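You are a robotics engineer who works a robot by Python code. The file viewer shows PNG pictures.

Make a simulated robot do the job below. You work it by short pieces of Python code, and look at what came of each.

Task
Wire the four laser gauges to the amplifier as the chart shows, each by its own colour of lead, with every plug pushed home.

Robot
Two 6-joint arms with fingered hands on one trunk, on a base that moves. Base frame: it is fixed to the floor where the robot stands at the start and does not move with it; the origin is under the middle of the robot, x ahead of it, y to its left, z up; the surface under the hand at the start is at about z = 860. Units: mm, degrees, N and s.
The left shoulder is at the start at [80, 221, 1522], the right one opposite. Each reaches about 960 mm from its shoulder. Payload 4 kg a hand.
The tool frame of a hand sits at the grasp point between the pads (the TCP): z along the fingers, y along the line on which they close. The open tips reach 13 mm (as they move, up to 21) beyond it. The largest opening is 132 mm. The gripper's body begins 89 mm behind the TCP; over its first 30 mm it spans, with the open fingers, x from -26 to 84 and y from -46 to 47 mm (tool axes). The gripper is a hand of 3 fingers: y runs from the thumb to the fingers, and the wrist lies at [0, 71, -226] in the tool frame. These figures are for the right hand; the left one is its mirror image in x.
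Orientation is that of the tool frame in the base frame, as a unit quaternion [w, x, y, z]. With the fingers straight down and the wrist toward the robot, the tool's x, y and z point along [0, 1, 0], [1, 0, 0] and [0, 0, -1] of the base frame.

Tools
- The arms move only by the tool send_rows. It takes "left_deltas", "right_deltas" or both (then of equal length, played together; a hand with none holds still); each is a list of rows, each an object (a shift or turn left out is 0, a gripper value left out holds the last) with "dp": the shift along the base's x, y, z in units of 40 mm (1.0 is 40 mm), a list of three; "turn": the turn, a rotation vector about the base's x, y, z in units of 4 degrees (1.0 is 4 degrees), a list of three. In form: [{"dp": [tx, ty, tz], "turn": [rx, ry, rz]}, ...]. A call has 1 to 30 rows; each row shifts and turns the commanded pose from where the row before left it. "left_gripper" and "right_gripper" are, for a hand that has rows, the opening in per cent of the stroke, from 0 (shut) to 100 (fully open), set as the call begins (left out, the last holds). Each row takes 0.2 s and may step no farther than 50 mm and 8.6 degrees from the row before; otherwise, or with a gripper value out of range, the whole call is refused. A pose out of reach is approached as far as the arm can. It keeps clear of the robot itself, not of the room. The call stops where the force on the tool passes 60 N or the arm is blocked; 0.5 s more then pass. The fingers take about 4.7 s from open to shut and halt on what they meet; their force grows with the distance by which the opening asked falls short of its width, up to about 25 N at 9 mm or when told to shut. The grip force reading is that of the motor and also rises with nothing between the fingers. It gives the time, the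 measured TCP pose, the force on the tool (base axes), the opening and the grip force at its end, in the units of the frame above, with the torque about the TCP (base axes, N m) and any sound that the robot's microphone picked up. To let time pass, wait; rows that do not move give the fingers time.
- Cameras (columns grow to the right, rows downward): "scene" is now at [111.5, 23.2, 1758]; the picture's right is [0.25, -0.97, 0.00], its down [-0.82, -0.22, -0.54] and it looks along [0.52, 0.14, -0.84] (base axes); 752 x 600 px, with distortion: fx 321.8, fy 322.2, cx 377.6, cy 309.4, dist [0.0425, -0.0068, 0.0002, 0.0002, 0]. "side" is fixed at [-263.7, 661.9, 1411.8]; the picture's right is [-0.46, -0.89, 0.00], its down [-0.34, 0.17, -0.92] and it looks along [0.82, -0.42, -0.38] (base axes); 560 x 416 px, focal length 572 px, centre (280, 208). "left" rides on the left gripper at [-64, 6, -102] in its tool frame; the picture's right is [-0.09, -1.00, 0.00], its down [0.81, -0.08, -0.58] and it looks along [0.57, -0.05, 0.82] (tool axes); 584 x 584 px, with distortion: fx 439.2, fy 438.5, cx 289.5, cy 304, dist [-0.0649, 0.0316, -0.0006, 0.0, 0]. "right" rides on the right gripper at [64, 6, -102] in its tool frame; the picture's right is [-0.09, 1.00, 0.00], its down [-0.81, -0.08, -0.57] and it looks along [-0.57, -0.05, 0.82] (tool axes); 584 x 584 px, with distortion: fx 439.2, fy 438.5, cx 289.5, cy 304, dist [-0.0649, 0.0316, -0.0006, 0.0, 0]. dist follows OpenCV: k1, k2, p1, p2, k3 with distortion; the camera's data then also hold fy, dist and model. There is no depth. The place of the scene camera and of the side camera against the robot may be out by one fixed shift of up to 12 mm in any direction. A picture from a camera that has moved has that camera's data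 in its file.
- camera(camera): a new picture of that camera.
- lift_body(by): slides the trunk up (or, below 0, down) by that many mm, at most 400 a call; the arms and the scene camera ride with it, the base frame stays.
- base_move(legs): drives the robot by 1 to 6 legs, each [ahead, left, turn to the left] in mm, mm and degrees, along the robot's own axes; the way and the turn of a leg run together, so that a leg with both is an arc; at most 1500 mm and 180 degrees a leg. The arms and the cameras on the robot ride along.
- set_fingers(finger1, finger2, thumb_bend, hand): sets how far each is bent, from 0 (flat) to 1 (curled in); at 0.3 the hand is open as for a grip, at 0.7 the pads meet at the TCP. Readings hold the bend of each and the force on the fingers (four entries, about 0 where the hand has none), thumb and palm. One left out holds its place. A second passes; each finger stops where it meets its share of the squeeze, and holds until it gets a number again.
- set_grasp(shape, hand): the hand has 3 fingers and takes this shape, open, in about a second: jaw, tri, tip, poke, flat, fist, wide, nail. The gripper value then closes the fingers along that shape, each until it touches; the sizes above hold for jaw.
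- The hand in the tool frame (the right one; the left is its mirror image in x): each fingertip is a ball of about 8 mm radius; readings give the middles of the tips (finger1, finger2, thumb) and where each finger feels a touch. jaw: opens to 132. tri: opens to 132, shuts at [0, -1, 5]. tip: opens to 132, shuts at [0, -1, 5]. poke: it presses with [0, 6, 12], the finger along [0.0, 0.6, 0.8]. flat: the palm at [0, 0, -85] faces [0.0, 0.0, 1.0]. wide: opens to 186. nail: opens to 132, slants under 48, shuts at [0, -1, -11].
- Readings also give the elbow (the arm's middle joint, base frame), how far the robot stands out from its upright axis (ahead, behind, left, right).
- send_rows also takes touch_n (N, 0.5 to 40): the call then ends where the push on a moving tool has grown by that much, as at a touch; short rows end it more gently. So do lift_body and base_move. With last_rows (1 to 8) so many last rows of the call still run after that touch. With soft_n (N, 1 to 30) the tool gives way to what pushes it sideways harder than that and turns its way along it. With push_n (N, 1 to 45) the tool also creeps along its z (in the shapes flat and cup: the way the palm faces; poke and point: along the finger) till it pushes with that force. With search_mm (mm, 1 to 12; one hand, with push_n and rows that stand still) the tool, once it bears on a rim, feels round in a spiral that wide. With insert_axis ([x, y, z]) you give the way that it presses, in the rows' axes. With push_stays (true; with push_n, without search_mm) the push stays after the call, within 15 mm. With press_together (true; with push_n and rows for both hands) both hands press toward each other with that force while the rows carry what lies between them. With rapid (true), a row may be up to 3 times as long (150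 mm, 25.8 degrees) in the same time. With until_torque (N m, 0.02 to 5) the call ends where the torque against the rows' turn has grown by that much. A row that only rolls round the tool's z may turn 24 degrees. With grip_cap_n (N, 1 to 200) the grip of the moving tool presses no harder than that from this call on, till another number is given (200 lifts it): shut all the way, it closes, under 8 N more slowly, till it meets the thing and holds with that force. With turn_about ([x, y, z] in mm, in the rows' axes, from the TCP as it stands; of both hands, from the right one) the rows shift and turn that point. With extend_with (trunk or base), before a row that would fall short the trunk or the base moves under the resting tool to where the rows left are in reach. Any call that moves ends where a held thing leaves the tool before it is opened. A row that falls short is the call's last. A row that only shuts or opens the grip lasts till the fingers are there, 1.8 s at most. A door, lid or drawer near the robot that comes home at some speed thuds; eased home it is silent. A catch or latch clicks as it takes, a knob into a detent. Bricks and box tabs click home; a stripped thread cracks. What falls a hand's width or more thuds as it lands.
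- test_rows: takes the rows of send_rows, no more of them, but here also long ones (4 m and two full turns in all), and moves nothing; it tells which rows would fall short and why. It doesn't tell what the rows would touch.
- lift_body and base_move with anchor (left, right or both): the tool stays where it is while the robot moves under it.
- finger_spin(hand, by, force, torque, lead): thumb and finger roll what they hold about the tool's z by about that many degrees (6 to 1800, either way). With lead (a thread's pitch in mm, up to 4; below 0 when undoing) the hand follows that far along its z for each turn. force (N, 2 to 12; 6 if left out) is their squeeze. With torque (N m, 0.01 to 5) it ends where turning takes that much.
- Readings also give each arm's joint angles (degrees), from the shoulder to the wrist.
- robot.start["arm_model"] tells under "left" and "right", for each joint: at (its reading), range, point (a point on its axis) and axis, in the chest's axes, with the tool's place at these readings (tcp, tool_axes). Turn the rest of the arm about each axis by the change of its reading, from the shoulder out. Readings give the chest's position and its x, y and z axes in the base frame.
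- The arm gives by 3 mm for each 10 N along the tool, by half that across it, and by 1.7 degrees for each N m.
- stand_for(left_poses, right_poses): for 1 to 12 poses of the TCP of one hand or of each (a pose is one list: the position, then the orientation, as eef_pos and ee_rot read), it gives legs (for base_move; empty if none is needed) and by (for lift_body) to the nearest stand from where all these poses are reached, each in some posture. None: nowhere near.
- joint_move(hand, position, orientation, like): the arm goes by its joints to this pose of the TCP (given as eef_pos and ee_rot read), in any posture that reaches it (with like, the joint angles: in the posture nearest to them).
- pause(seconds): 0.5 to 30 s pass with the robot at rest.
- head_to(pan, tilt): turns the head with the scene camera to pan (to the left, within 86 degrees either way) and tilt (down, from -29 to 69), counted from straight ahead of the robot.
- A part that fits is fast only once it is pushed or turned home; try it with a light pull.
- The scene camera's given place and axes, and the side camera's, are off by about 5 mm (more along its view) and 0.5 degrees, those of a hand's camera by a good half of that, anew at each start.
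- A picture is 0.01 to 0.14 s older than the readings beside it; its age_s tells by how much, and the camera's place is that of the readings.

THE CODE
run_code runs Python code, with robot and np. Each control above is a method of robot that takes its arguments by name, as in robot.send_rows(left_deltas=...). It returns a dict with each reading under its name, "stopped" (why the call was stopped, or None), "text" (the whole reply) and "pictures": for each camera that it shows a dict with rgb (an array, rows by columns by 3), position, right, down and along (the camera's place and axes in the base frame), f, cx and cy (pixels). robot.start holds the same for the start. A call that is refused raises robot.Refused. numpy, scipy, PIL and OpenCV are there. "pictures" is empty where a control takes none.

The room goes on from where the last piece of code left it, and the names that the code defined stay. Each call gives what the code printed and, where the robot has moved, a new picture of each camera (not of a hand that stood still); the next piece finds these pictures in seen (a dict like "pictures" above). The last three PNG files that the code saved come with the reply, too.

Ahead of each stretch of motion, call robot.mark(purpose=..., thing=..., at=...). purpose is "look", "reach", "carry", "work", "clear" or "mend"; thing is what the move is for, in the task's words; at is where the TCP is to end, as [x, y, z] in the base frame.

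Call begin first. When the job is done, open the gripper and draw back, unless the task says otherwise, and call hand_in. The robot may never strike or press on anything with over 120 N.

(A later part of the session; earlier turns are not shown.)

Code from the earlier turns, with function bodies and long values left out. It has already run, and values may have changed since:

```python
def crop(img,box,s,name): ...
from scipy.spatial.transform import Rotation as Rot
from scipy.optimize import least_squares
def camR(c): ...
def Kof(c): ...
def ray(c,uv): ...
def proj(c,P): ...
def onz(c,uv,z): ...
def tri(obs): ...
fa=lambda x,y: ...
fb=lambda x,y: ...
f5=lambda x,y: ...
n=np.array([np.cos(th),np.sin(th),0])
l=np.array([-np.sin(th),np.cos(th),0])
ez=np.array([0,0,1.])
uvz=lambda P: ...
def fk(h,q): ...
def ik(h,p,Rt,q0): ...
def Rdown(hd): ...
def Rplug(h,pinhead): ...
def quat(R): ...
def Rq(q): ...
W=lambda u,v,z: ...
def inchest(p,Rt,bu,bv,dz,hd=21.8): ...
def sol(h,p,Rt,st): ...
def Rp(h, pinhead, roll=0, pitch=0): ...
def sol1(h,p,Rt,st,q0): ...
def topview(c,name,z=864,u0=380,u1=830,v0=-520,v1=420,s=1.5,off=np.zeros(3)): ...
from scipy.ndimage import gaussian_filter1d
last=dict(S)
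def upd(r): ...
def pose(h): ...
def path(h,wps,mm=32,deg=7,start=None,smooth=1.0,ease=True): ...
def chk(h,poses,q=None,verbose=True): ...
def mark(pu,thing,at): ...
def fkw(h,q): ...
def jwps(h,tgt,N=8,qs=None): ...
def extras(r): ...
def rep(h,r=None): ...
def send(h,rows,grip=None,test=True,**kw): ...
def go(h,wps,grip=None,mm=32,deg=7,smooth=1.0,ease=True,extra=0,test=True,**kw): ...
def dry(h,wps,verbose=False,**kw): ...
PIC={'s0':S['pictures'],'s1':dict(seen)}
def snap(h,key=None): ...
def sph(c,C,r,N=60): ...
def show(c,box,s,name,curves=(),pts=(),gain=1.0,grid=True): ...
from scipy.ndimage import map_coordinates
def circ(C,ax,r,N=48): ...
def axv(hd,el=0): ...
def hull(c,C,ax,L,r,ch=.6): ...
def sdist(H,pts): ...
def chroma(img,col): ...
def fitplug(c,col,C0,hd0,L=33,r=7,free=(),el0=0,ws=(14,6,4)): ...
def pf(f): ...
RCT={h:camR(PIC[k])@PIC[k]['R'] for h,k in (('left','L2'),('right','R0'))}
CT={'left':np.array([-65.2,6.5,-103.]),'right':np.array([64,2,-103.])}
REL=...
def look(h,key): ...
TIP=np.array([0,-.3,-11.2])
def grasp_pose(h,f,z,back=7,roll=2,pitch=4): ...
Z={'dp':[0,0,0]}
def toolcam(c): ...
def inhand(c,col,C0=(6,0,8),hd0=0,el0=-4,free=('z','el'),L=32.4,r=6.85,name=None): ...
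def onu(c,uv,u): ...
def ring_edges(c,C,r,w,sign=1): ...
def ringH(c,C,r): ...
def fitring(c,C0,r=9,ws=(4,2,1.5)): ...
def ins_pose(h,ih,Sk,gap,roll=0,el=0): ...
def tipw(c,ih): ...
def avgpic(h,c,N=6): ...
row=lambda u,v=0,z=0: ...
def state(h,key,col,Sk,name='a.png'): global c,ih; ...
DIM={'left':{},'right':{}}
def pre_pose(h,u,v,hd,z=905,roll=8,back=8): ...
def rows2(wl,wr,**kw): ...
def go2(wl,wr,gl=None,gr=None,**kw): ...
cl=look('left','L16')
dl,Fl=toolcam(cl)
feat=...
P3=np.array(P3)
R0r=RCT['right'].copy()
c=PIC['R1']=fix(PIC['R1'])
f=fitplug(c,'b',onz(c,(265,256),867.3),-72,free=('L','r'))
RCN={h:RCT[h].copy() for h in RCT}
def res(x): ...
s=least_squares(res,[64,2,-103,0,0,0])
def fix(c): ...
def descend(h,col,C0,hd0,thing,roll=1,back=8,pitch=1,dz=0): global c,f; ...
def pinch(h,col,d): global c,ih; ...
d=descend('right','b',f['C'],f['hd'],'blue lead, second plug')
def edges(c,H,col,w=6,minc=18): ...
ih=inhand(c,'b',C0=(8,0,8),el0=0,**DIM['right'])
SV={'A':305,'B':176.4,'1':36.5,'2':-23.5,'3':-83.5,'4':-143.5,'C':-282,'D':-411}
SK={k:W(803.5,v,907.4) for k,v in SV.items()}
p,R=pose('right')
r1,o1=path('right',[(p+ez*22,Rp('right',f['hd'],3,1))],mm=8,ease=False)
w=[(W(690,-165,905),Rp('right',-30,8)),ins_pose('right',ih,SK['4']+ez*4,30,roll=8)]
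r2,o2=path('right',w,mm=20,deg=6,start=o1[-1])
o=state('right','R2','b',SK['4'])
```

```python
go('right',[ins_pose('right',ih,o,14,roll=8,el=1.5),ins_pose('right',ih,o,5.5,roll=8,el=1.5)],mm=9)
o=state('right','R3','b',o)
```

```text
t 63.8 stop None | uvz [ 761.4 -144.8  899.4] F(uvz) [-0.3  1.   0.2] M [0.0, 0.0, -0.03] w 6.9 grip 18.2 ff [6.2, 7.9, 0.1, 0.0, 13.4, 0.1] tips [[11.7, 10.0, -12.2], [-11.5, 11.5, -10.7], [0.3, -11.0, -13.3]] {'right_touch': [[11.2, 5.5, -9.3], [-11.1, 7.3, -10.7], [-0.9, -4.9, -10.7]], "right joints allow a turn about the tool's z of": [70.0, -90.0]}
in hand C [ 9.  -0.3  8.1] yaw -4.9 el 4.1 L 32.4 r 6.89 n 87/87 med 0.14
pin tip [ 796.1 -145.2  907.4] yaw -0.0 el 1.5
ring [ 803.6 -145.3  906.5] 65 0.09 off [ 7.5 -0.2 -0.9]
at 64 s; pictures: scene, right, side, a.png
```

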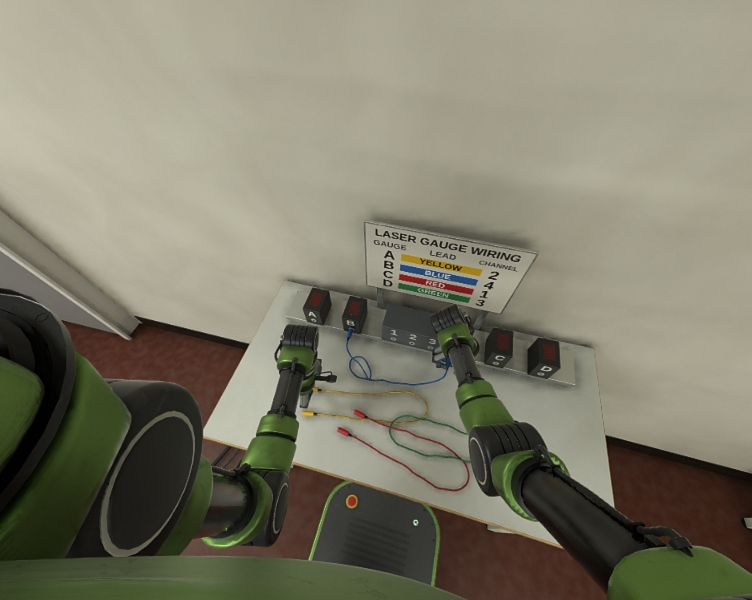

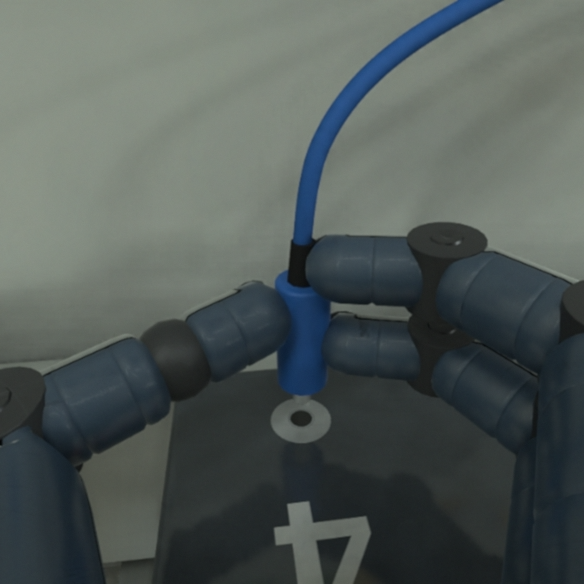

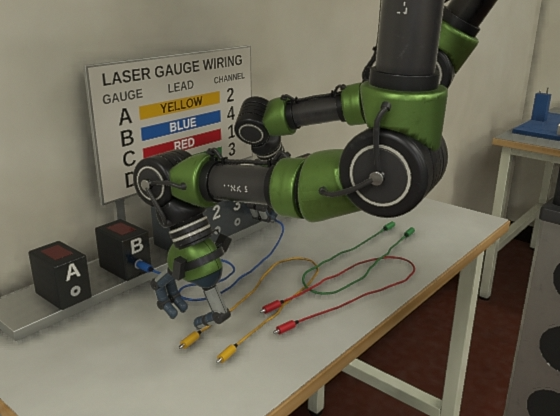

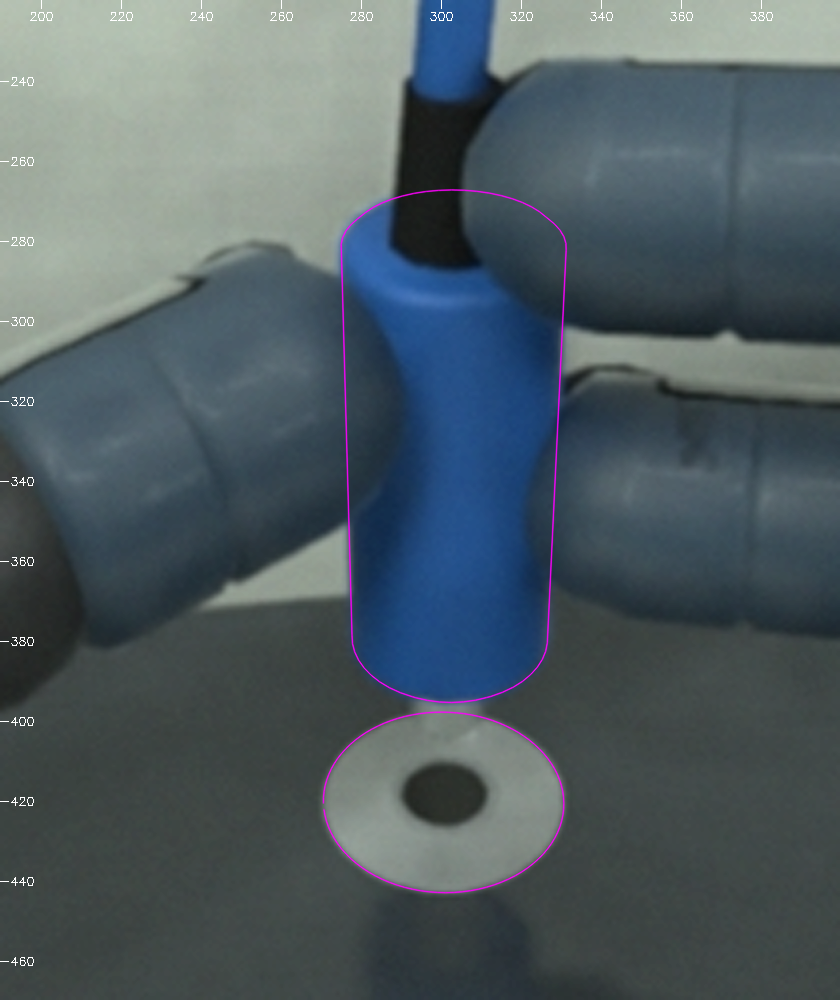

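```python
def feed(h,col,o,thing,zs=1.):
    d=uvz(o-tipw(c,ih));mark('work',thing,c['tcp']+n*(d[0]+9))
    k=max(1,int(round((d[0]-1)/3)))
    r=send(h,[row((d[0]-1)/k,d[1]/k,zs*d[2]/k)]*k+[row(2)]*4,touch_n=6)
    o=state(h,'t',col,o);dep=(tipw(c,ih)-o)@n;print('depth',round(dep,1));return o,dep
def press(h,col,o,dep):
    a=c['R']@ih['at'];N=int(np.ceil((9-dep+5.5)/1.5))
    cv=np.clip(18*(a@l),-1,1)
    r=send(h,[row(1.5,cv/N)]*N,touch_n=22)
    o=state(h,'t',col,o);dep=(tipw(c,ih)-o)@n;print('depth',round(dep,1),'heard',r.get('heard'));return o,dep,r
o,dep=feed('right','b',o,'blue plug into channel 4',.7)
if dep>2.5: o,dep,r=press('right','b',o,dep)
```

```text
pin tip [ 796.1 -145.2  907.4] yaw -0.0 el 1.5
t 65.5 stop stopped in row 6 (right hand): the force on the tool changed by as much as was asked; the commanded pose now lies on the row's line, as far along as the tool got | uvz [ 772.9 -144.9  899.3] F(uvz) [-0.2 -0.   0.5] M [-0.02, -0.05, 0.0] w 6.8 grip 17.9 ff [6.6, 9.5, 0.0, 0.0, 13.8, 0.1] tips [[12.0, 10.3, -11.0], [-11.5, 11.5, -10.7], [0.1, -10.0, -13.6]] {'right_touch': [[10.8, 5.1, -8.0], [-11.3, 6.8, -10.2], [-0.8, -4.5, -10.5]], "right joints allow a turn about the tool's z of": [50.0, -90.0], 'stopped in row 6 (right hand)': "the force on the tool changed by as much as was asked; the commanded pose now lies on the row's line, as far along as the tool got"}
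in hand C [ 8.6 -0.1  9.1] yaw -4.0 el 5.2 L 32.4 r 6.89 n 89/89 med 0.12
pin tip [ 807.6 -145.5  908.4] yaw 0.8 el 2.8
ring [ 803.9 -145.5  907.7] 49 0.09 off [-3.7  0.  -0.7]
pin tip [ 807.6 -145.5  908.4] yaw 0.8 el 2.8
depth 3.7
t 67.7 stop None | uvz [ 778.7 -146.4  898.7] F(uvz) [-12.    1.6   2.4] M [0.04, -0.14, 0.01] w 6.8 grip 17.9 ff [9.0, 10.0, 0.1, 0.0, 14.1, 0.0] tips [[12.1, 10.7, -10.5], [-12.2, 13.3, -11.3], [0.1, -10.0, -13.6]] {'right_touch': [[11.1, 6.2, -7.5], [-11.4, 7.5, -9.6], [-1.6, -5.5, -10.4]], "right joints allow a turn about the tool's z of": [30.0, -90.0], 'heard': 'snap'}
in hand C [8.3 0.  8.8] yaw -4.0 el 7.7 L 32.4 r 6.89 n 98/98 med 0.12
pin tip [ 813.2 -146.5  908.9] yaw 0.5 el 5.2
ring [ 804.4 -146.6  907.6] 42 0.08 off [-8.9 -0.  -1.3]
pin tip [ 813.2 -146.5  908.9] yaw 0.5 el 5.2
depth 8.9 heard snap
at 68 s; pictures: scene, right, side, a.png
```

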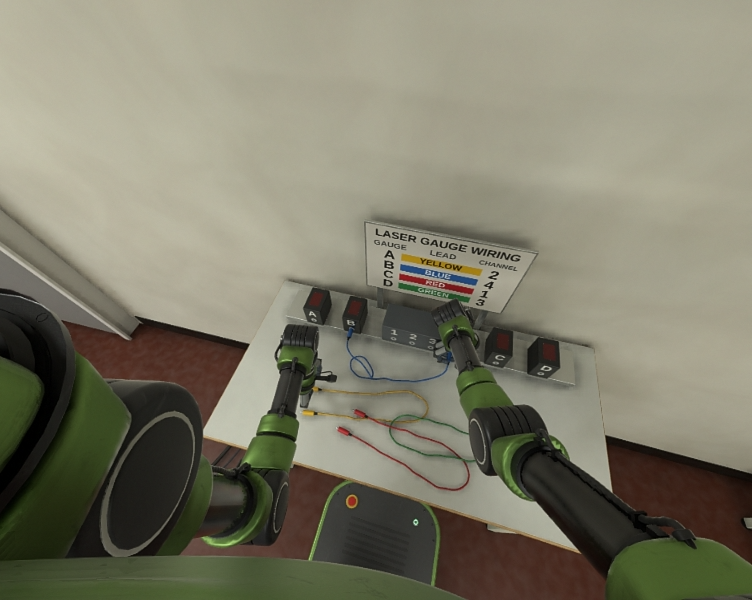

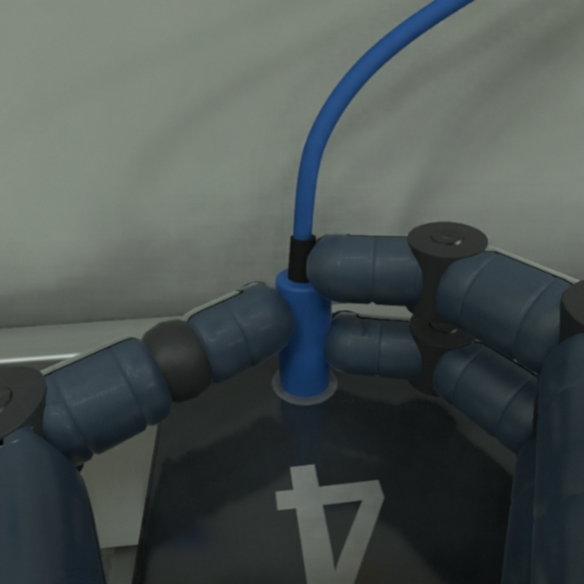

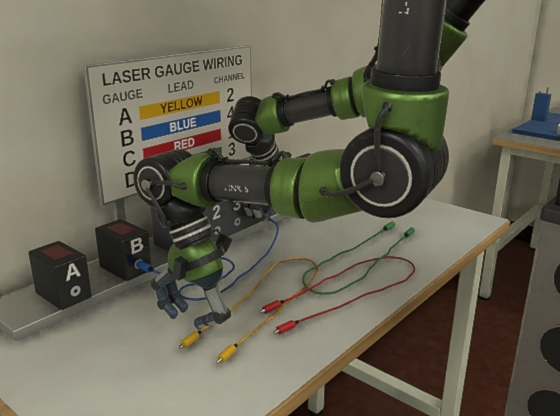

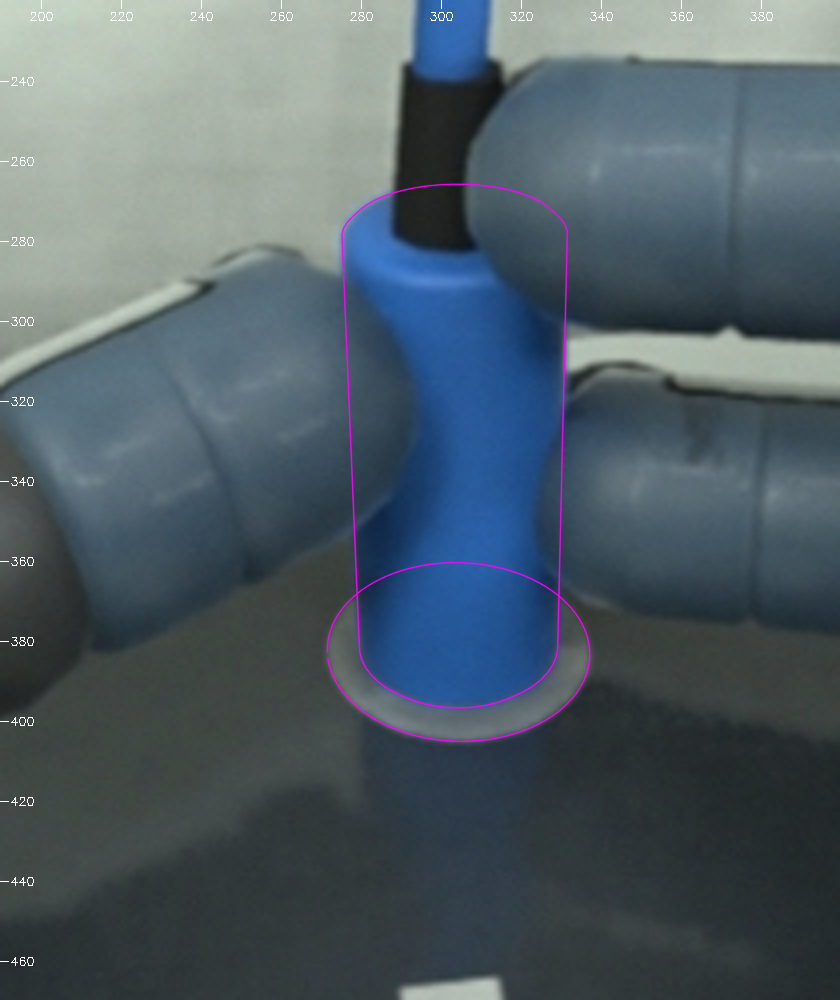

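```python
def pull(h,col,o):
    F=-np.array(last[h+'_force'])@n;D=(F+3.8)/1.9
    r=send(h,[row(-(D-2.4)/3)]*3+[row(-.8)]*3,touch_n=float(F+5.5))
    o=state(h,'t',col,o);dep=(tipw(c,ih)-o)@n;Fp=np.array(r[h+'_force'])@n
    print('PULL',round(Fp,1),'depth',round(dep,1),r.get('heard'));return dep>8.2 and Fp>1.8
def release(h,thing,nxt,mm=26,deg=6.5):
    p,R=pose(h);w=[(p+W(-7,0,26),R)]+nxt
    rows,_=path(h,w,mm=mm,deg=deg);t=robot.test_rows(**{h+'_deltas':rows[:30]})['text']
    if 'short' in t: raise RuntimeError(t)
    mark('clear',thing,w[0][0])
    send(h,[Z],grip=21,test=False)
    return w
ok=pull('right','b',o)
if ok:
    nx=[(W(735,-175,945),Rp('right',5,10)),(W(650,-280,935),Rp('right',-40,17)),pre_pose('right',590,-362,-68.3,908,11,7)]
    w=release('right','blue plug in channel 4',nx)
    mark('reach','green lead, first plug',nx[-1][0]);go('right',w,mm=26,deg=6.5)
    topview(snap('scene'),'b.png',off=W(11,0,0))
```

```text
t 69.3 stop None | uvz [ 779.1 -144.7  898.9] F(uvz) [ 2.  -0.1 -0.4] M [-0.01, -0.02, 0.03] w 6.9 grip 18.2 ff [7.1, 7.4, 0.1, 0.0, 13.8, 0.0] tips [[12.1, 10.7, -10.5], [-12.0, 11.9, -11.5], [0.1, -10.0, -13.6]] {'right_touch': [[12.4, 5.2, -6.3], [-10.9, 6.6, -9.5], [-1.3, -4.2, -9.7]], "right joints allow a turn about the tool's z of": [40.0, -90.0]}
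in hand C [ 8.9 -0.4  8.3] yaw -4.5 el 5.9 L 32.4 r 6.89 n 91/91 med 0.13
pin tip [ 813.5 -145.   908.4] yaw 0.0 el 3.4
ring [ 804.7 -145.   907.2] 41 0.07 off [-8.8 -0.  -1.2]
pin tip [ 813.5 -145.   908.4] yaw 0.0 el 3.4
PULL 2.0 depth 8.8 None
t 70.5 stop None | uvz [ 777.6 -145.1  899.5] F(uvz) [ 0.6 -0.1  0.1] M [-0.02, 0.0, 0.04] w 27.9 grip 0.0 ff [0.0, 0.1, 0.1, 0.1, 0.0, 0.0] tips [[11.9, 22.6, -11.5], [-11.9, 22.0, -11.5], [-0.4, -21.6, -12.7]] {'left_mean force': [0.06, 0.03, -0.05], 'right_mean force': [0.87, 0.3, 0.46], "right joints allow a turn about the tool's z of": [40.0, -90.0]}
t 74.7 stop None | uvz [ 592.7 -356.   896.3] F(uvz) [-0.1  0.1  0. ] M [-0.01, -0.01, 0.0] w 27.9 grip 0.0 ff [0.0, 0.1, 0.1, 0.0, 0.0, 0.1] tips [[11.9, 22.6, -11.5], [-11.9, 22.0, -11.5], [-0.4, -21.6, -12.7]] {"right joints allow a turn about the tool's z of": [180.0, -150.0]}
at 75 s; pictures: scene, right, side, a.png, b.png
```

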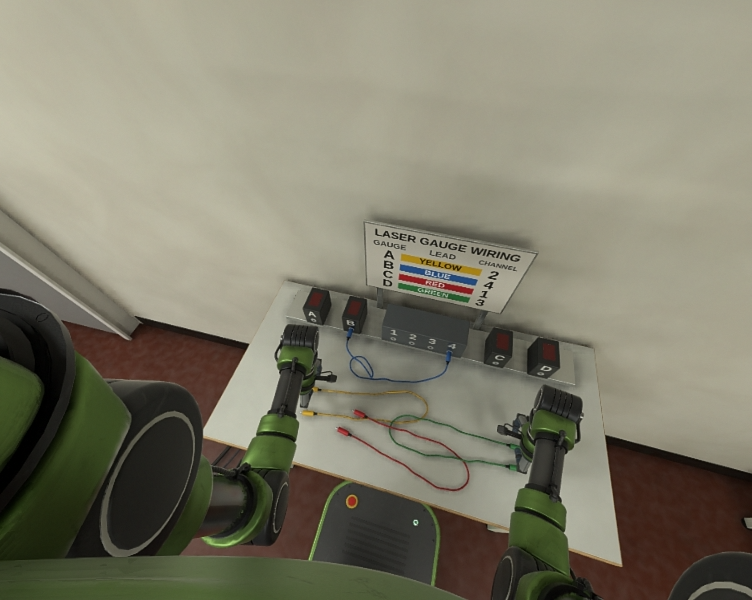

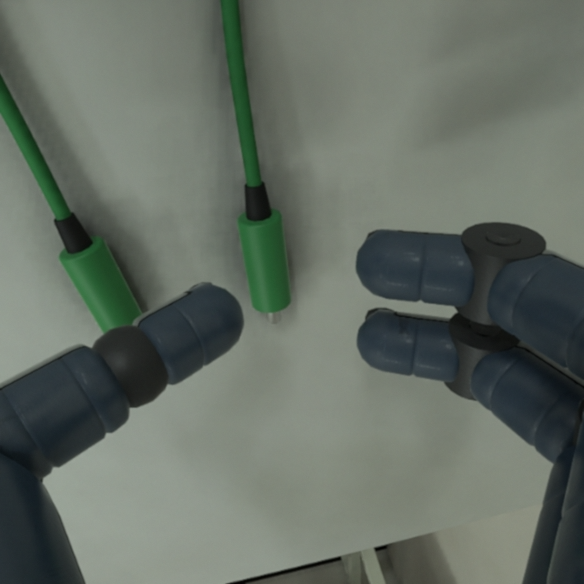

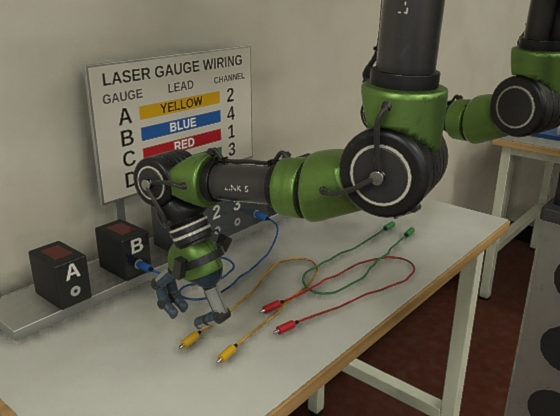

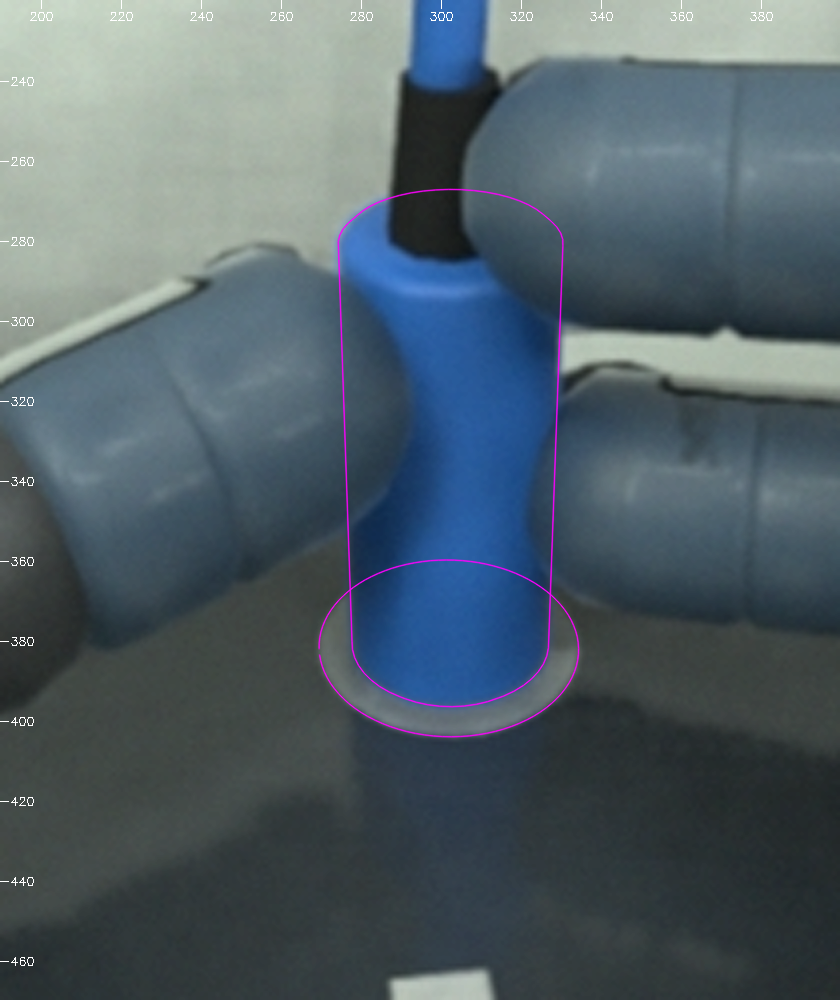

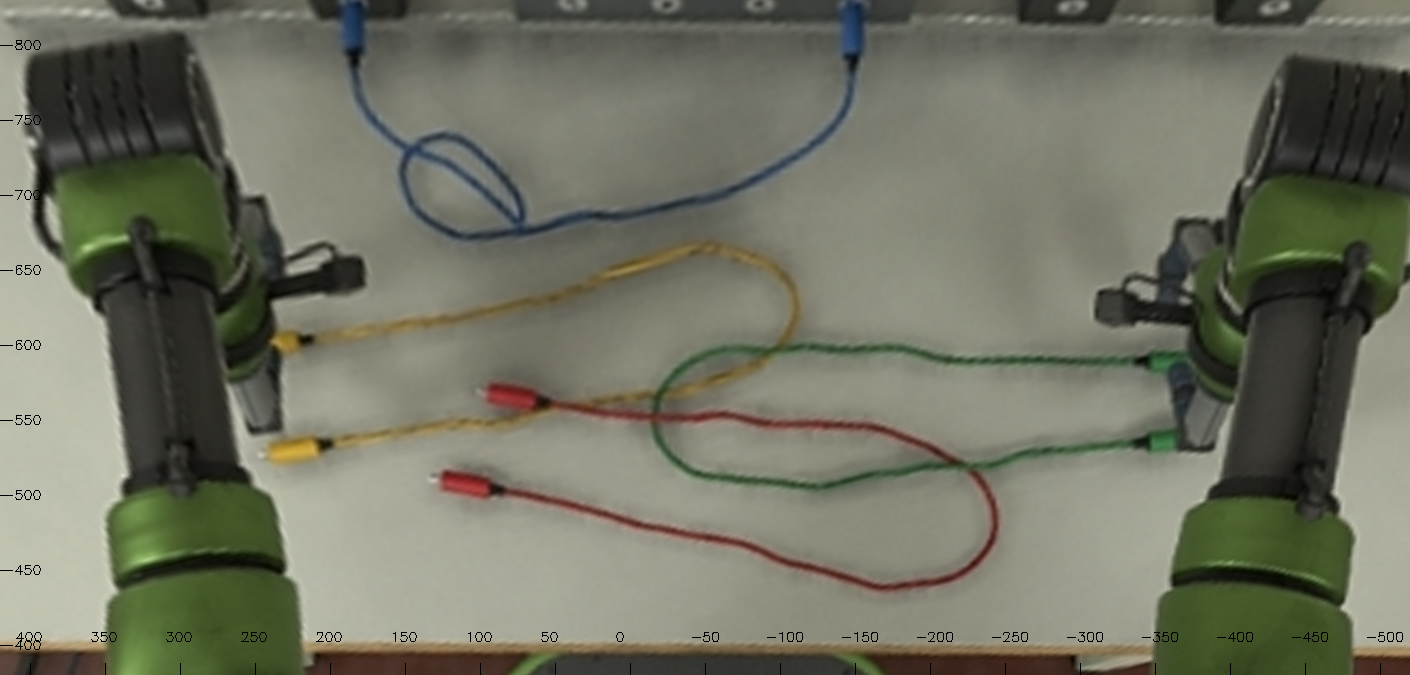

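```python
d=descend('right','g',W(590,-362,867),-68.3,'green lead, first plug',back=7,pitch=1.5)
pinch('right','g',d)
```

```text
C [ 586.7 -362.4  867.3] hd -68.4 el 0.0 L 32.50 r 6.90 n 161/161 med 0.10
t 76.3 stop None | uvz [ 585.  -354.3  862.1] F(uvz) [-0.  -0.3 -0.1] M [0.03, -0.01, -0.01] w 27.9 grip 0.0 ff [0.0, 0.0, 0.0, 0.0, 0.1, 0.0] tips [[11.9, 22.6, -11.5], [-11.9, 22.0, -11.5], [-0.4, -21.6, -12.7]] {"right joints allow a turn about the tool's z of": [190.0, -160.0]}
C [ 587.  -361.9  867.3] hd -68.4 el 0.0 L 32.64 r 6.90 n 157/157 med 0.11
rest [ 1.7 -0.7  0.4]
t 77.4 stop None | uvz [ 587.9 -356.1  861. ] F(uvz) [-0.4  0.1  0.6] M [0.02, -0.02, -0.04] w 27.9 grip 0.0 ff [0.0, 0.1, 0.1, 0.0, 0.0, 0.1] tips [[11.9, 22.6, -11.5], [-11.9, 22.0, -11.5], [-0.4, -21.6, -12.7]] {'left_mean force': [-0.11, -0.22, 0.14], 'right_mean force': [-0.08, 0.1, 0.0], "right joints allow a turn about the tool's z of": [190.0, -160.0]}
t 79.8 stop None | uvz [ 589.4 -353.9  859.1] F(uvz) [-0.3  0.4  2.9] M [0.02, 0.01, 0.03] w 10.0 grip 5.2 ff [1.8, 3.2, 0.0, 0.1, 4.7, 0.0] tips [[12.2, 11.7, -11.4], [-11.9, 11.6, -10.6], [-0.7, -12.0, -13.1]] {'left_mean force': [0.04, -0.14, 0.06], 'right_mean force': [0.09, 0.03, 2.56], 'right_touch': [[6.6, 6.6, -9.6], [-10.9, 6.6, -9.7], [0.0, -7.1, -10.4]], "right joints allow a turn about the tool's z of": [190.0, -160.0]}
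in hand C [ 7.9 -1.3  8.1] yaw -3.8 el -0.2 L 32.6 r 6.90 n 71/71 med 0.09
at 80 s; pictures: scene, right, side, a.png
```

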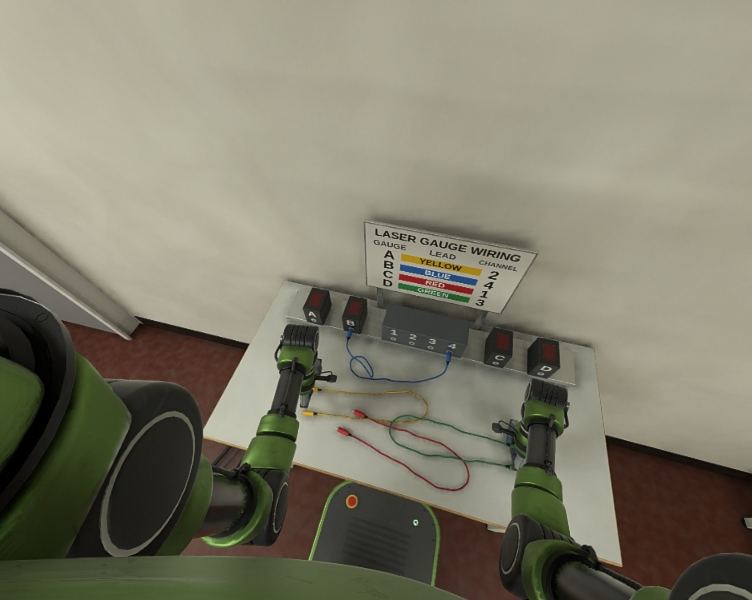

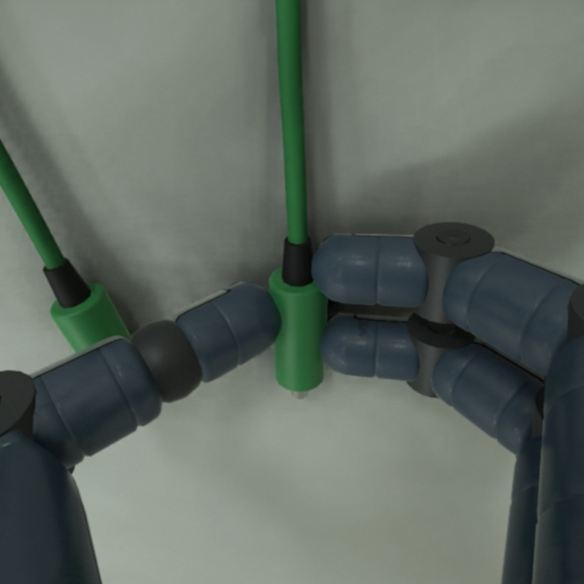

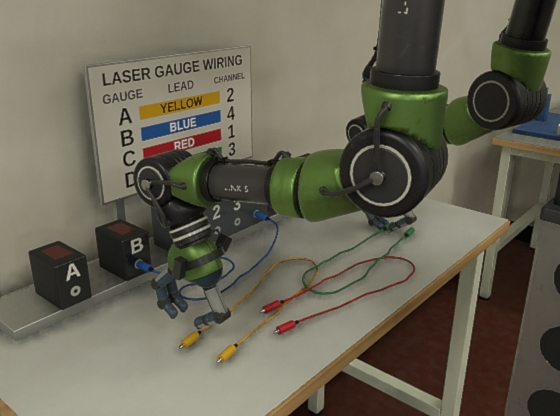

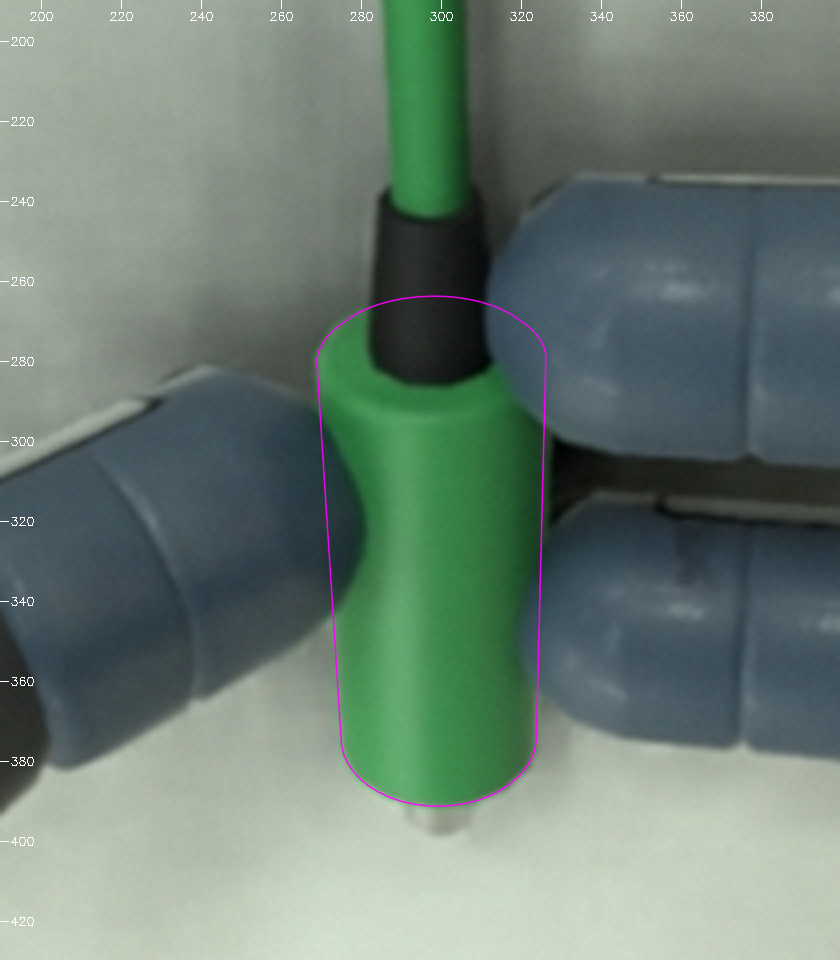

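```python
def carry(h,col,k,via,thing,roll=3,lroll=6,cap=17,mm=26):
    mark('carry',thing,ins_pose(h,ih,SK[k],0)[0])
    p,R=pose(h)
    r1,o1=path(h,[(p+ez*22,Rp(h,f['hd'],lroll,1))],mm=8,ease=False)
    r2,o2=path(h,via+[ins_pose(h,ih,SK[k]+ez*4,30,roll=roll)],mm=mm,deg=6,start=o1[-1])
    print(len(r1+r2),chk(h,o1+o2+[ins_pose(h,ih,SK[k],-15,roll=roll)],verbose=False))
    r=send(h,r1+r2,grip=0,grip_cap_n=cap)
    return state(h,'t',col,SK[k])
o=carry('right','g','3',[(W(625,-270,935),Rp('right',-45,19)),(W(690,-130,940),Rp('right',5,10))],'green plug to channel 3')
```

```text
21 [-28.   36.8   0.   28.  -33.8 -83.1 -56.1]
t 85.5 stop None | uvz [740.1 -82.7 902. ] F(uvz) [ 0.7 -0.8 -0.6] M [0.01, -0.02, 0.02] w 7.9 grip 17.3 ff [8.3, 6.9, 0.1, 0.0, 13.2, 0.0] tips [[12.2, 11.7, -11.4], [-11.2, 10.5, -10.9], [0.0, -9.8, -15.3]] {'right_touch': [[9.2, 6.3, -6.9], [-9.1, 6.2, -6.4], [-1.3, -5.2, -10.8]], "right joints allow a turn about the tool's z of": [240.0, -100.0]}
in hand C [ 8.  -1.5  5.8] yaw -7.9 el -9.3 L 32.6 r 6.90 n 49/49 med 0.11
pin tip [773.4 -86.1 903.1] yaw -3.6 el -9.4
ring [803.5 -85.5 907.7] 72 0.12 off [30.1  0.6  4.6]
at 86 s; pictures: scene, right, side, a.png
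```

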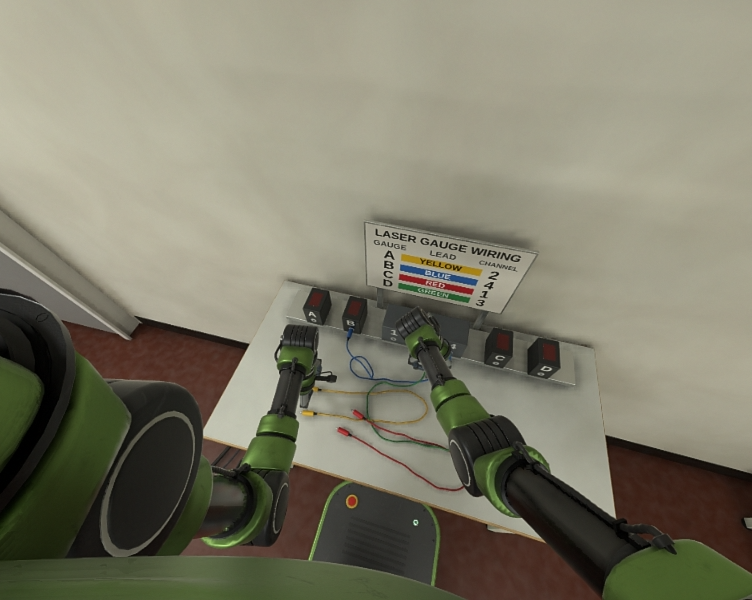

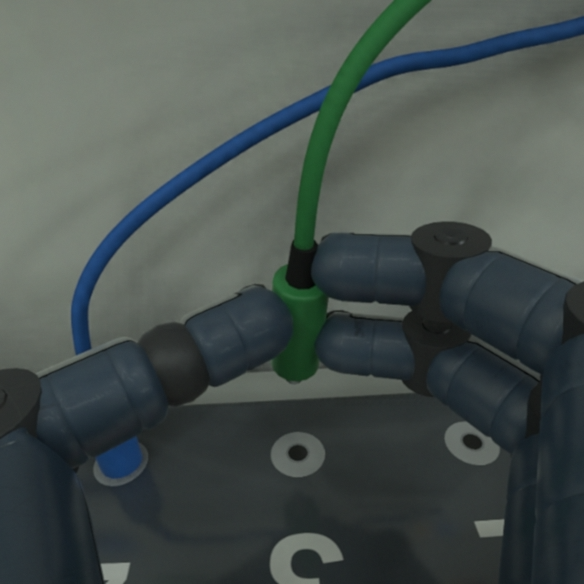

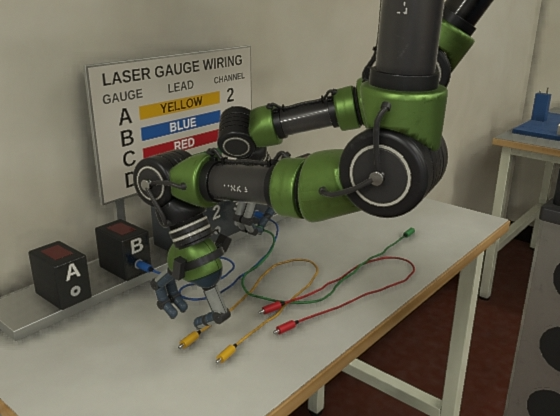

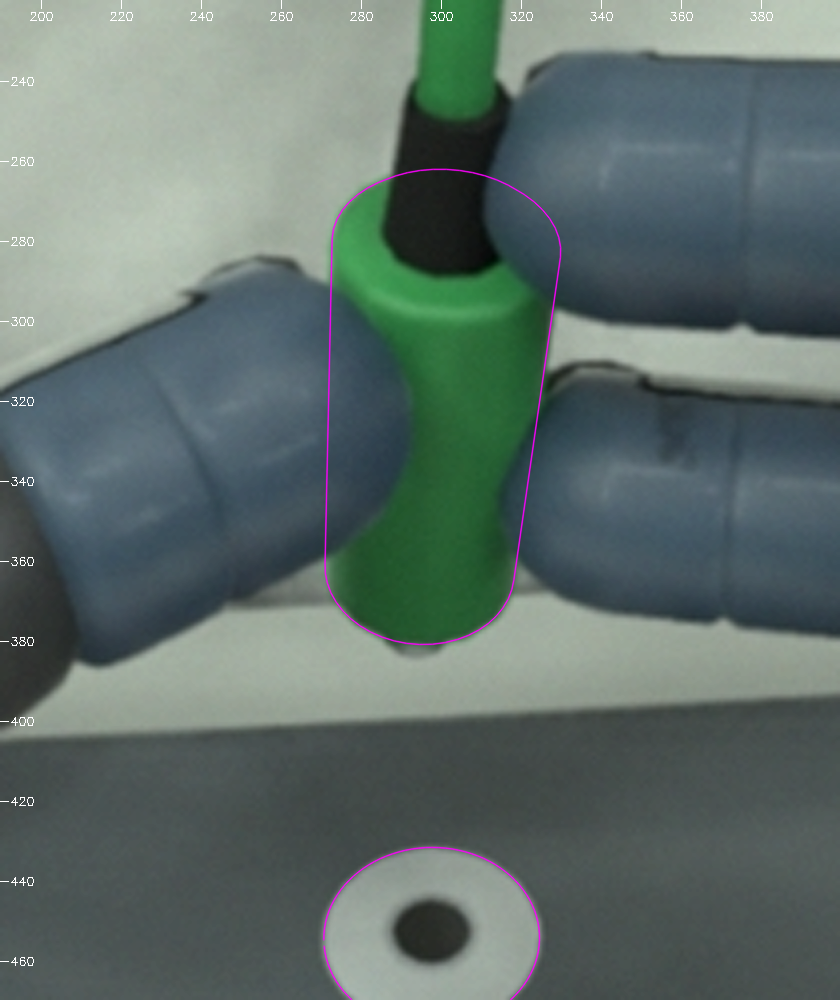

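```python
go('right',[ins_pose('right',ih,o,15,roll=3),ins_pose('right',ih,o,6,roll=3)],mm=9,deg=4)
o=state('right','t','g',o)
```

```text
t 86.9 stop None | uvz [766.8 -83.2 902.6] F(uvz) [0.4 0.1 0.8] M [0.02, 0.02, 0.03] w 7.9 grip 17.2 ff [8.3, 6.9, 0.1, 0.0, 13.1, 0.1] tips [[12.2, 11.7, -11.4], [-11.2, 10.5, -10.9], [0.0, -9.8, -15.3]] {'right_touch': [[9.7, 7.0, -7.2], [-9.0, 6.6, -5.9], [-1.6, -5.7, -11.0]], "right joints allow a turn about the tool's z of": [250.0, -100.0]}
in hand C [ 7.8 -1.4  6.1] yaw -7.6 el -9.4 L 32.6 r 6.90 n 67/67 med 0.14
pin tip [797.9 -84.  909.6] yaw 0.1 el -0.3
ring [803.5 -85.3 908. ] 53 0.1 off [ 5.6 -1.3 -1.7]
at 87 s; pictures: scene, right, side, a.png
```

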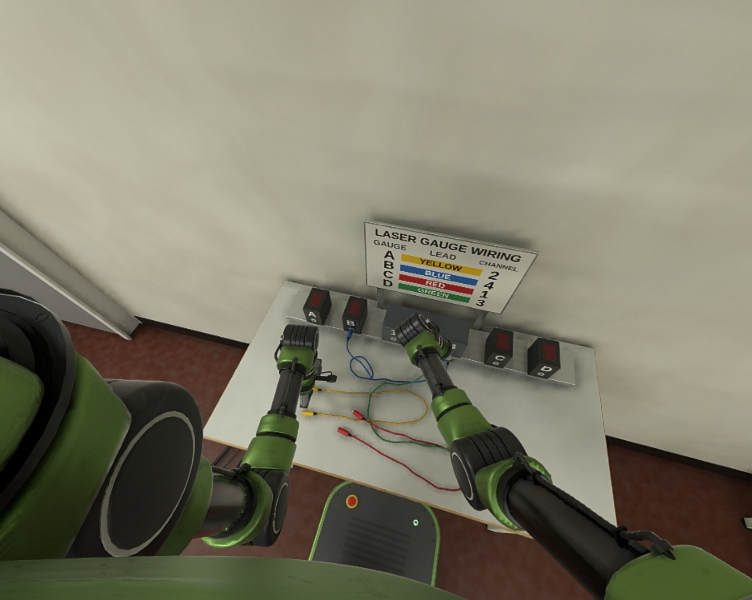

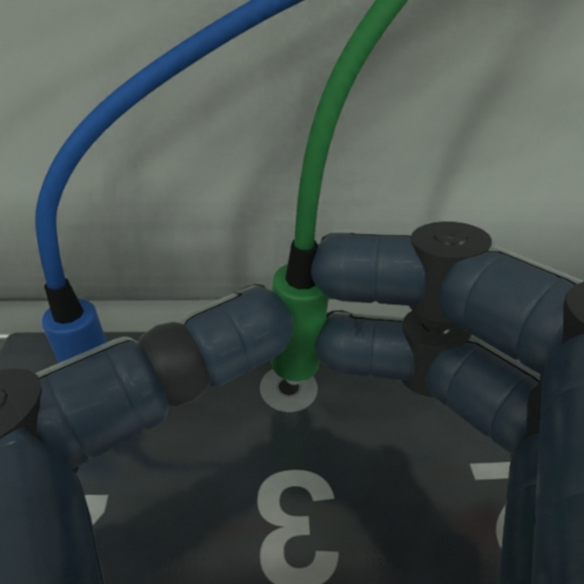

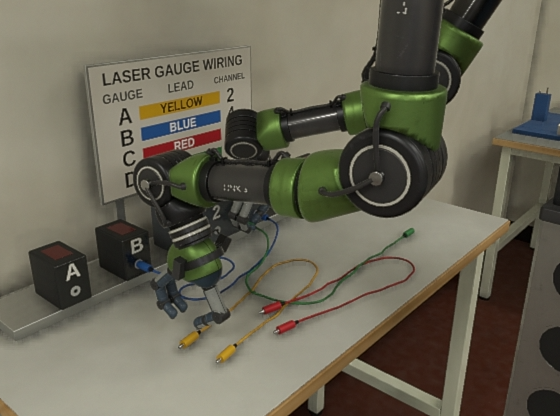

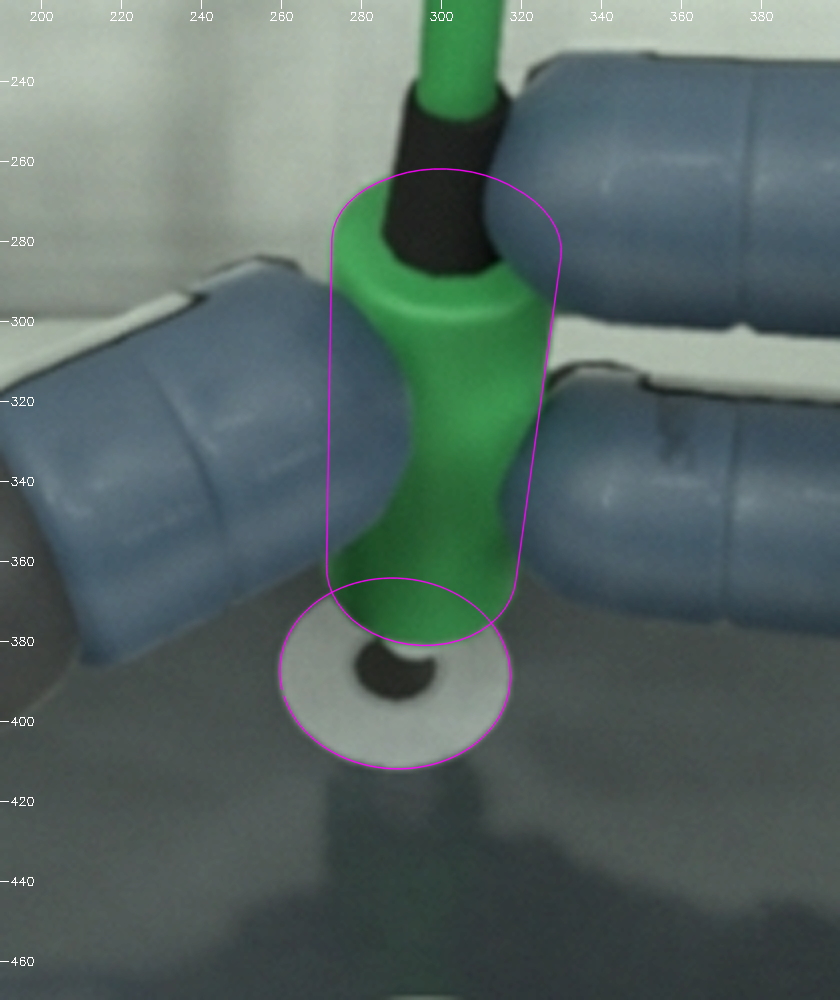

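```python
o,dep=feed('right','g',o,'green plug into channel 3',.9)
if dep>2.5: o,dep,r=press('right','g',o,dep)
```

```text
pin tip [797.9 -84.  909.6] yaw 0.1 el -0.3
t 88.5 stop None | uvz [776.2 -85.3 899.6] F(uvz) [-5.8  1.7  1. ] M [0.0, -0.05, 0.0] w 7.8 grip 17.4 ff [8.9, 7.8, 0.1, 0.1, 12.2, 0.0] tips [[12.3, 10.6, -12.0], [-11.2, 10.5, -10.9], [0.0, -9.8, -15.3]] {'right_touch': [[8.1, 5.8, -6.8], [-9.3, 6.2, -6.0], [-0.5, -5.5, -10.8]], "right joints allow a turn about the tool's z of": [250.0, -100.0]}
in hand C [ 7.5 -1.   6.3] yaw -5.8 el -9.1 L 32.6 r 6.90 n 56/56 med 0.14
pin tip [807.6 -85.7 907.2] yaw 2.0 el -0.1
ring [803.7 -85.8 907.7] 46 0.12 off [-3.9 -0.1  0.5]
pin tip [807.6 -85.7 907.2] yaw 2.0 el -0.1
depth 3.9
t 90.6 stop None | uvz [782.1 -84.4 898.9] F(uvz) [-15.6   0.9   2.3] M [0.0, -0.16, 0.04] w 7.9 grip 16.4 ff [11.6, 8.0, 0.1, 0.1, 13.9, 0.0] tips [[12.2, 11.8, -10.8], [-11.2, 10.5, -10.9], [0.0, -9.8, -15.3]] {'right_touch': [[8.7, 6.7, -8.2], [-10.1, 5.6, -6.8], [-2.6, -5.3, -10.0]], "right joints allow a turn about the tool's z of": [250.0, -100.0], 'heard': 'snap'}
in hand C [ 6.6 -0.7  6.9] yaw -7.1 el -8.5 L 32.6 r 6.90 n 60/60 med 0.08
pin tip [813.2 -84.8 907.4] yaw 0.8 el 0.6
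ring [802.6 -85.  908. ] 31 0.05 off [-10.6  -0.2   0.6]
pin tip [813.2 -84.8 907.4] yaw 0.8 el 0.6
depth 10.6 heard snap
at 91 s; pictures: scene, right, side, a.png
```

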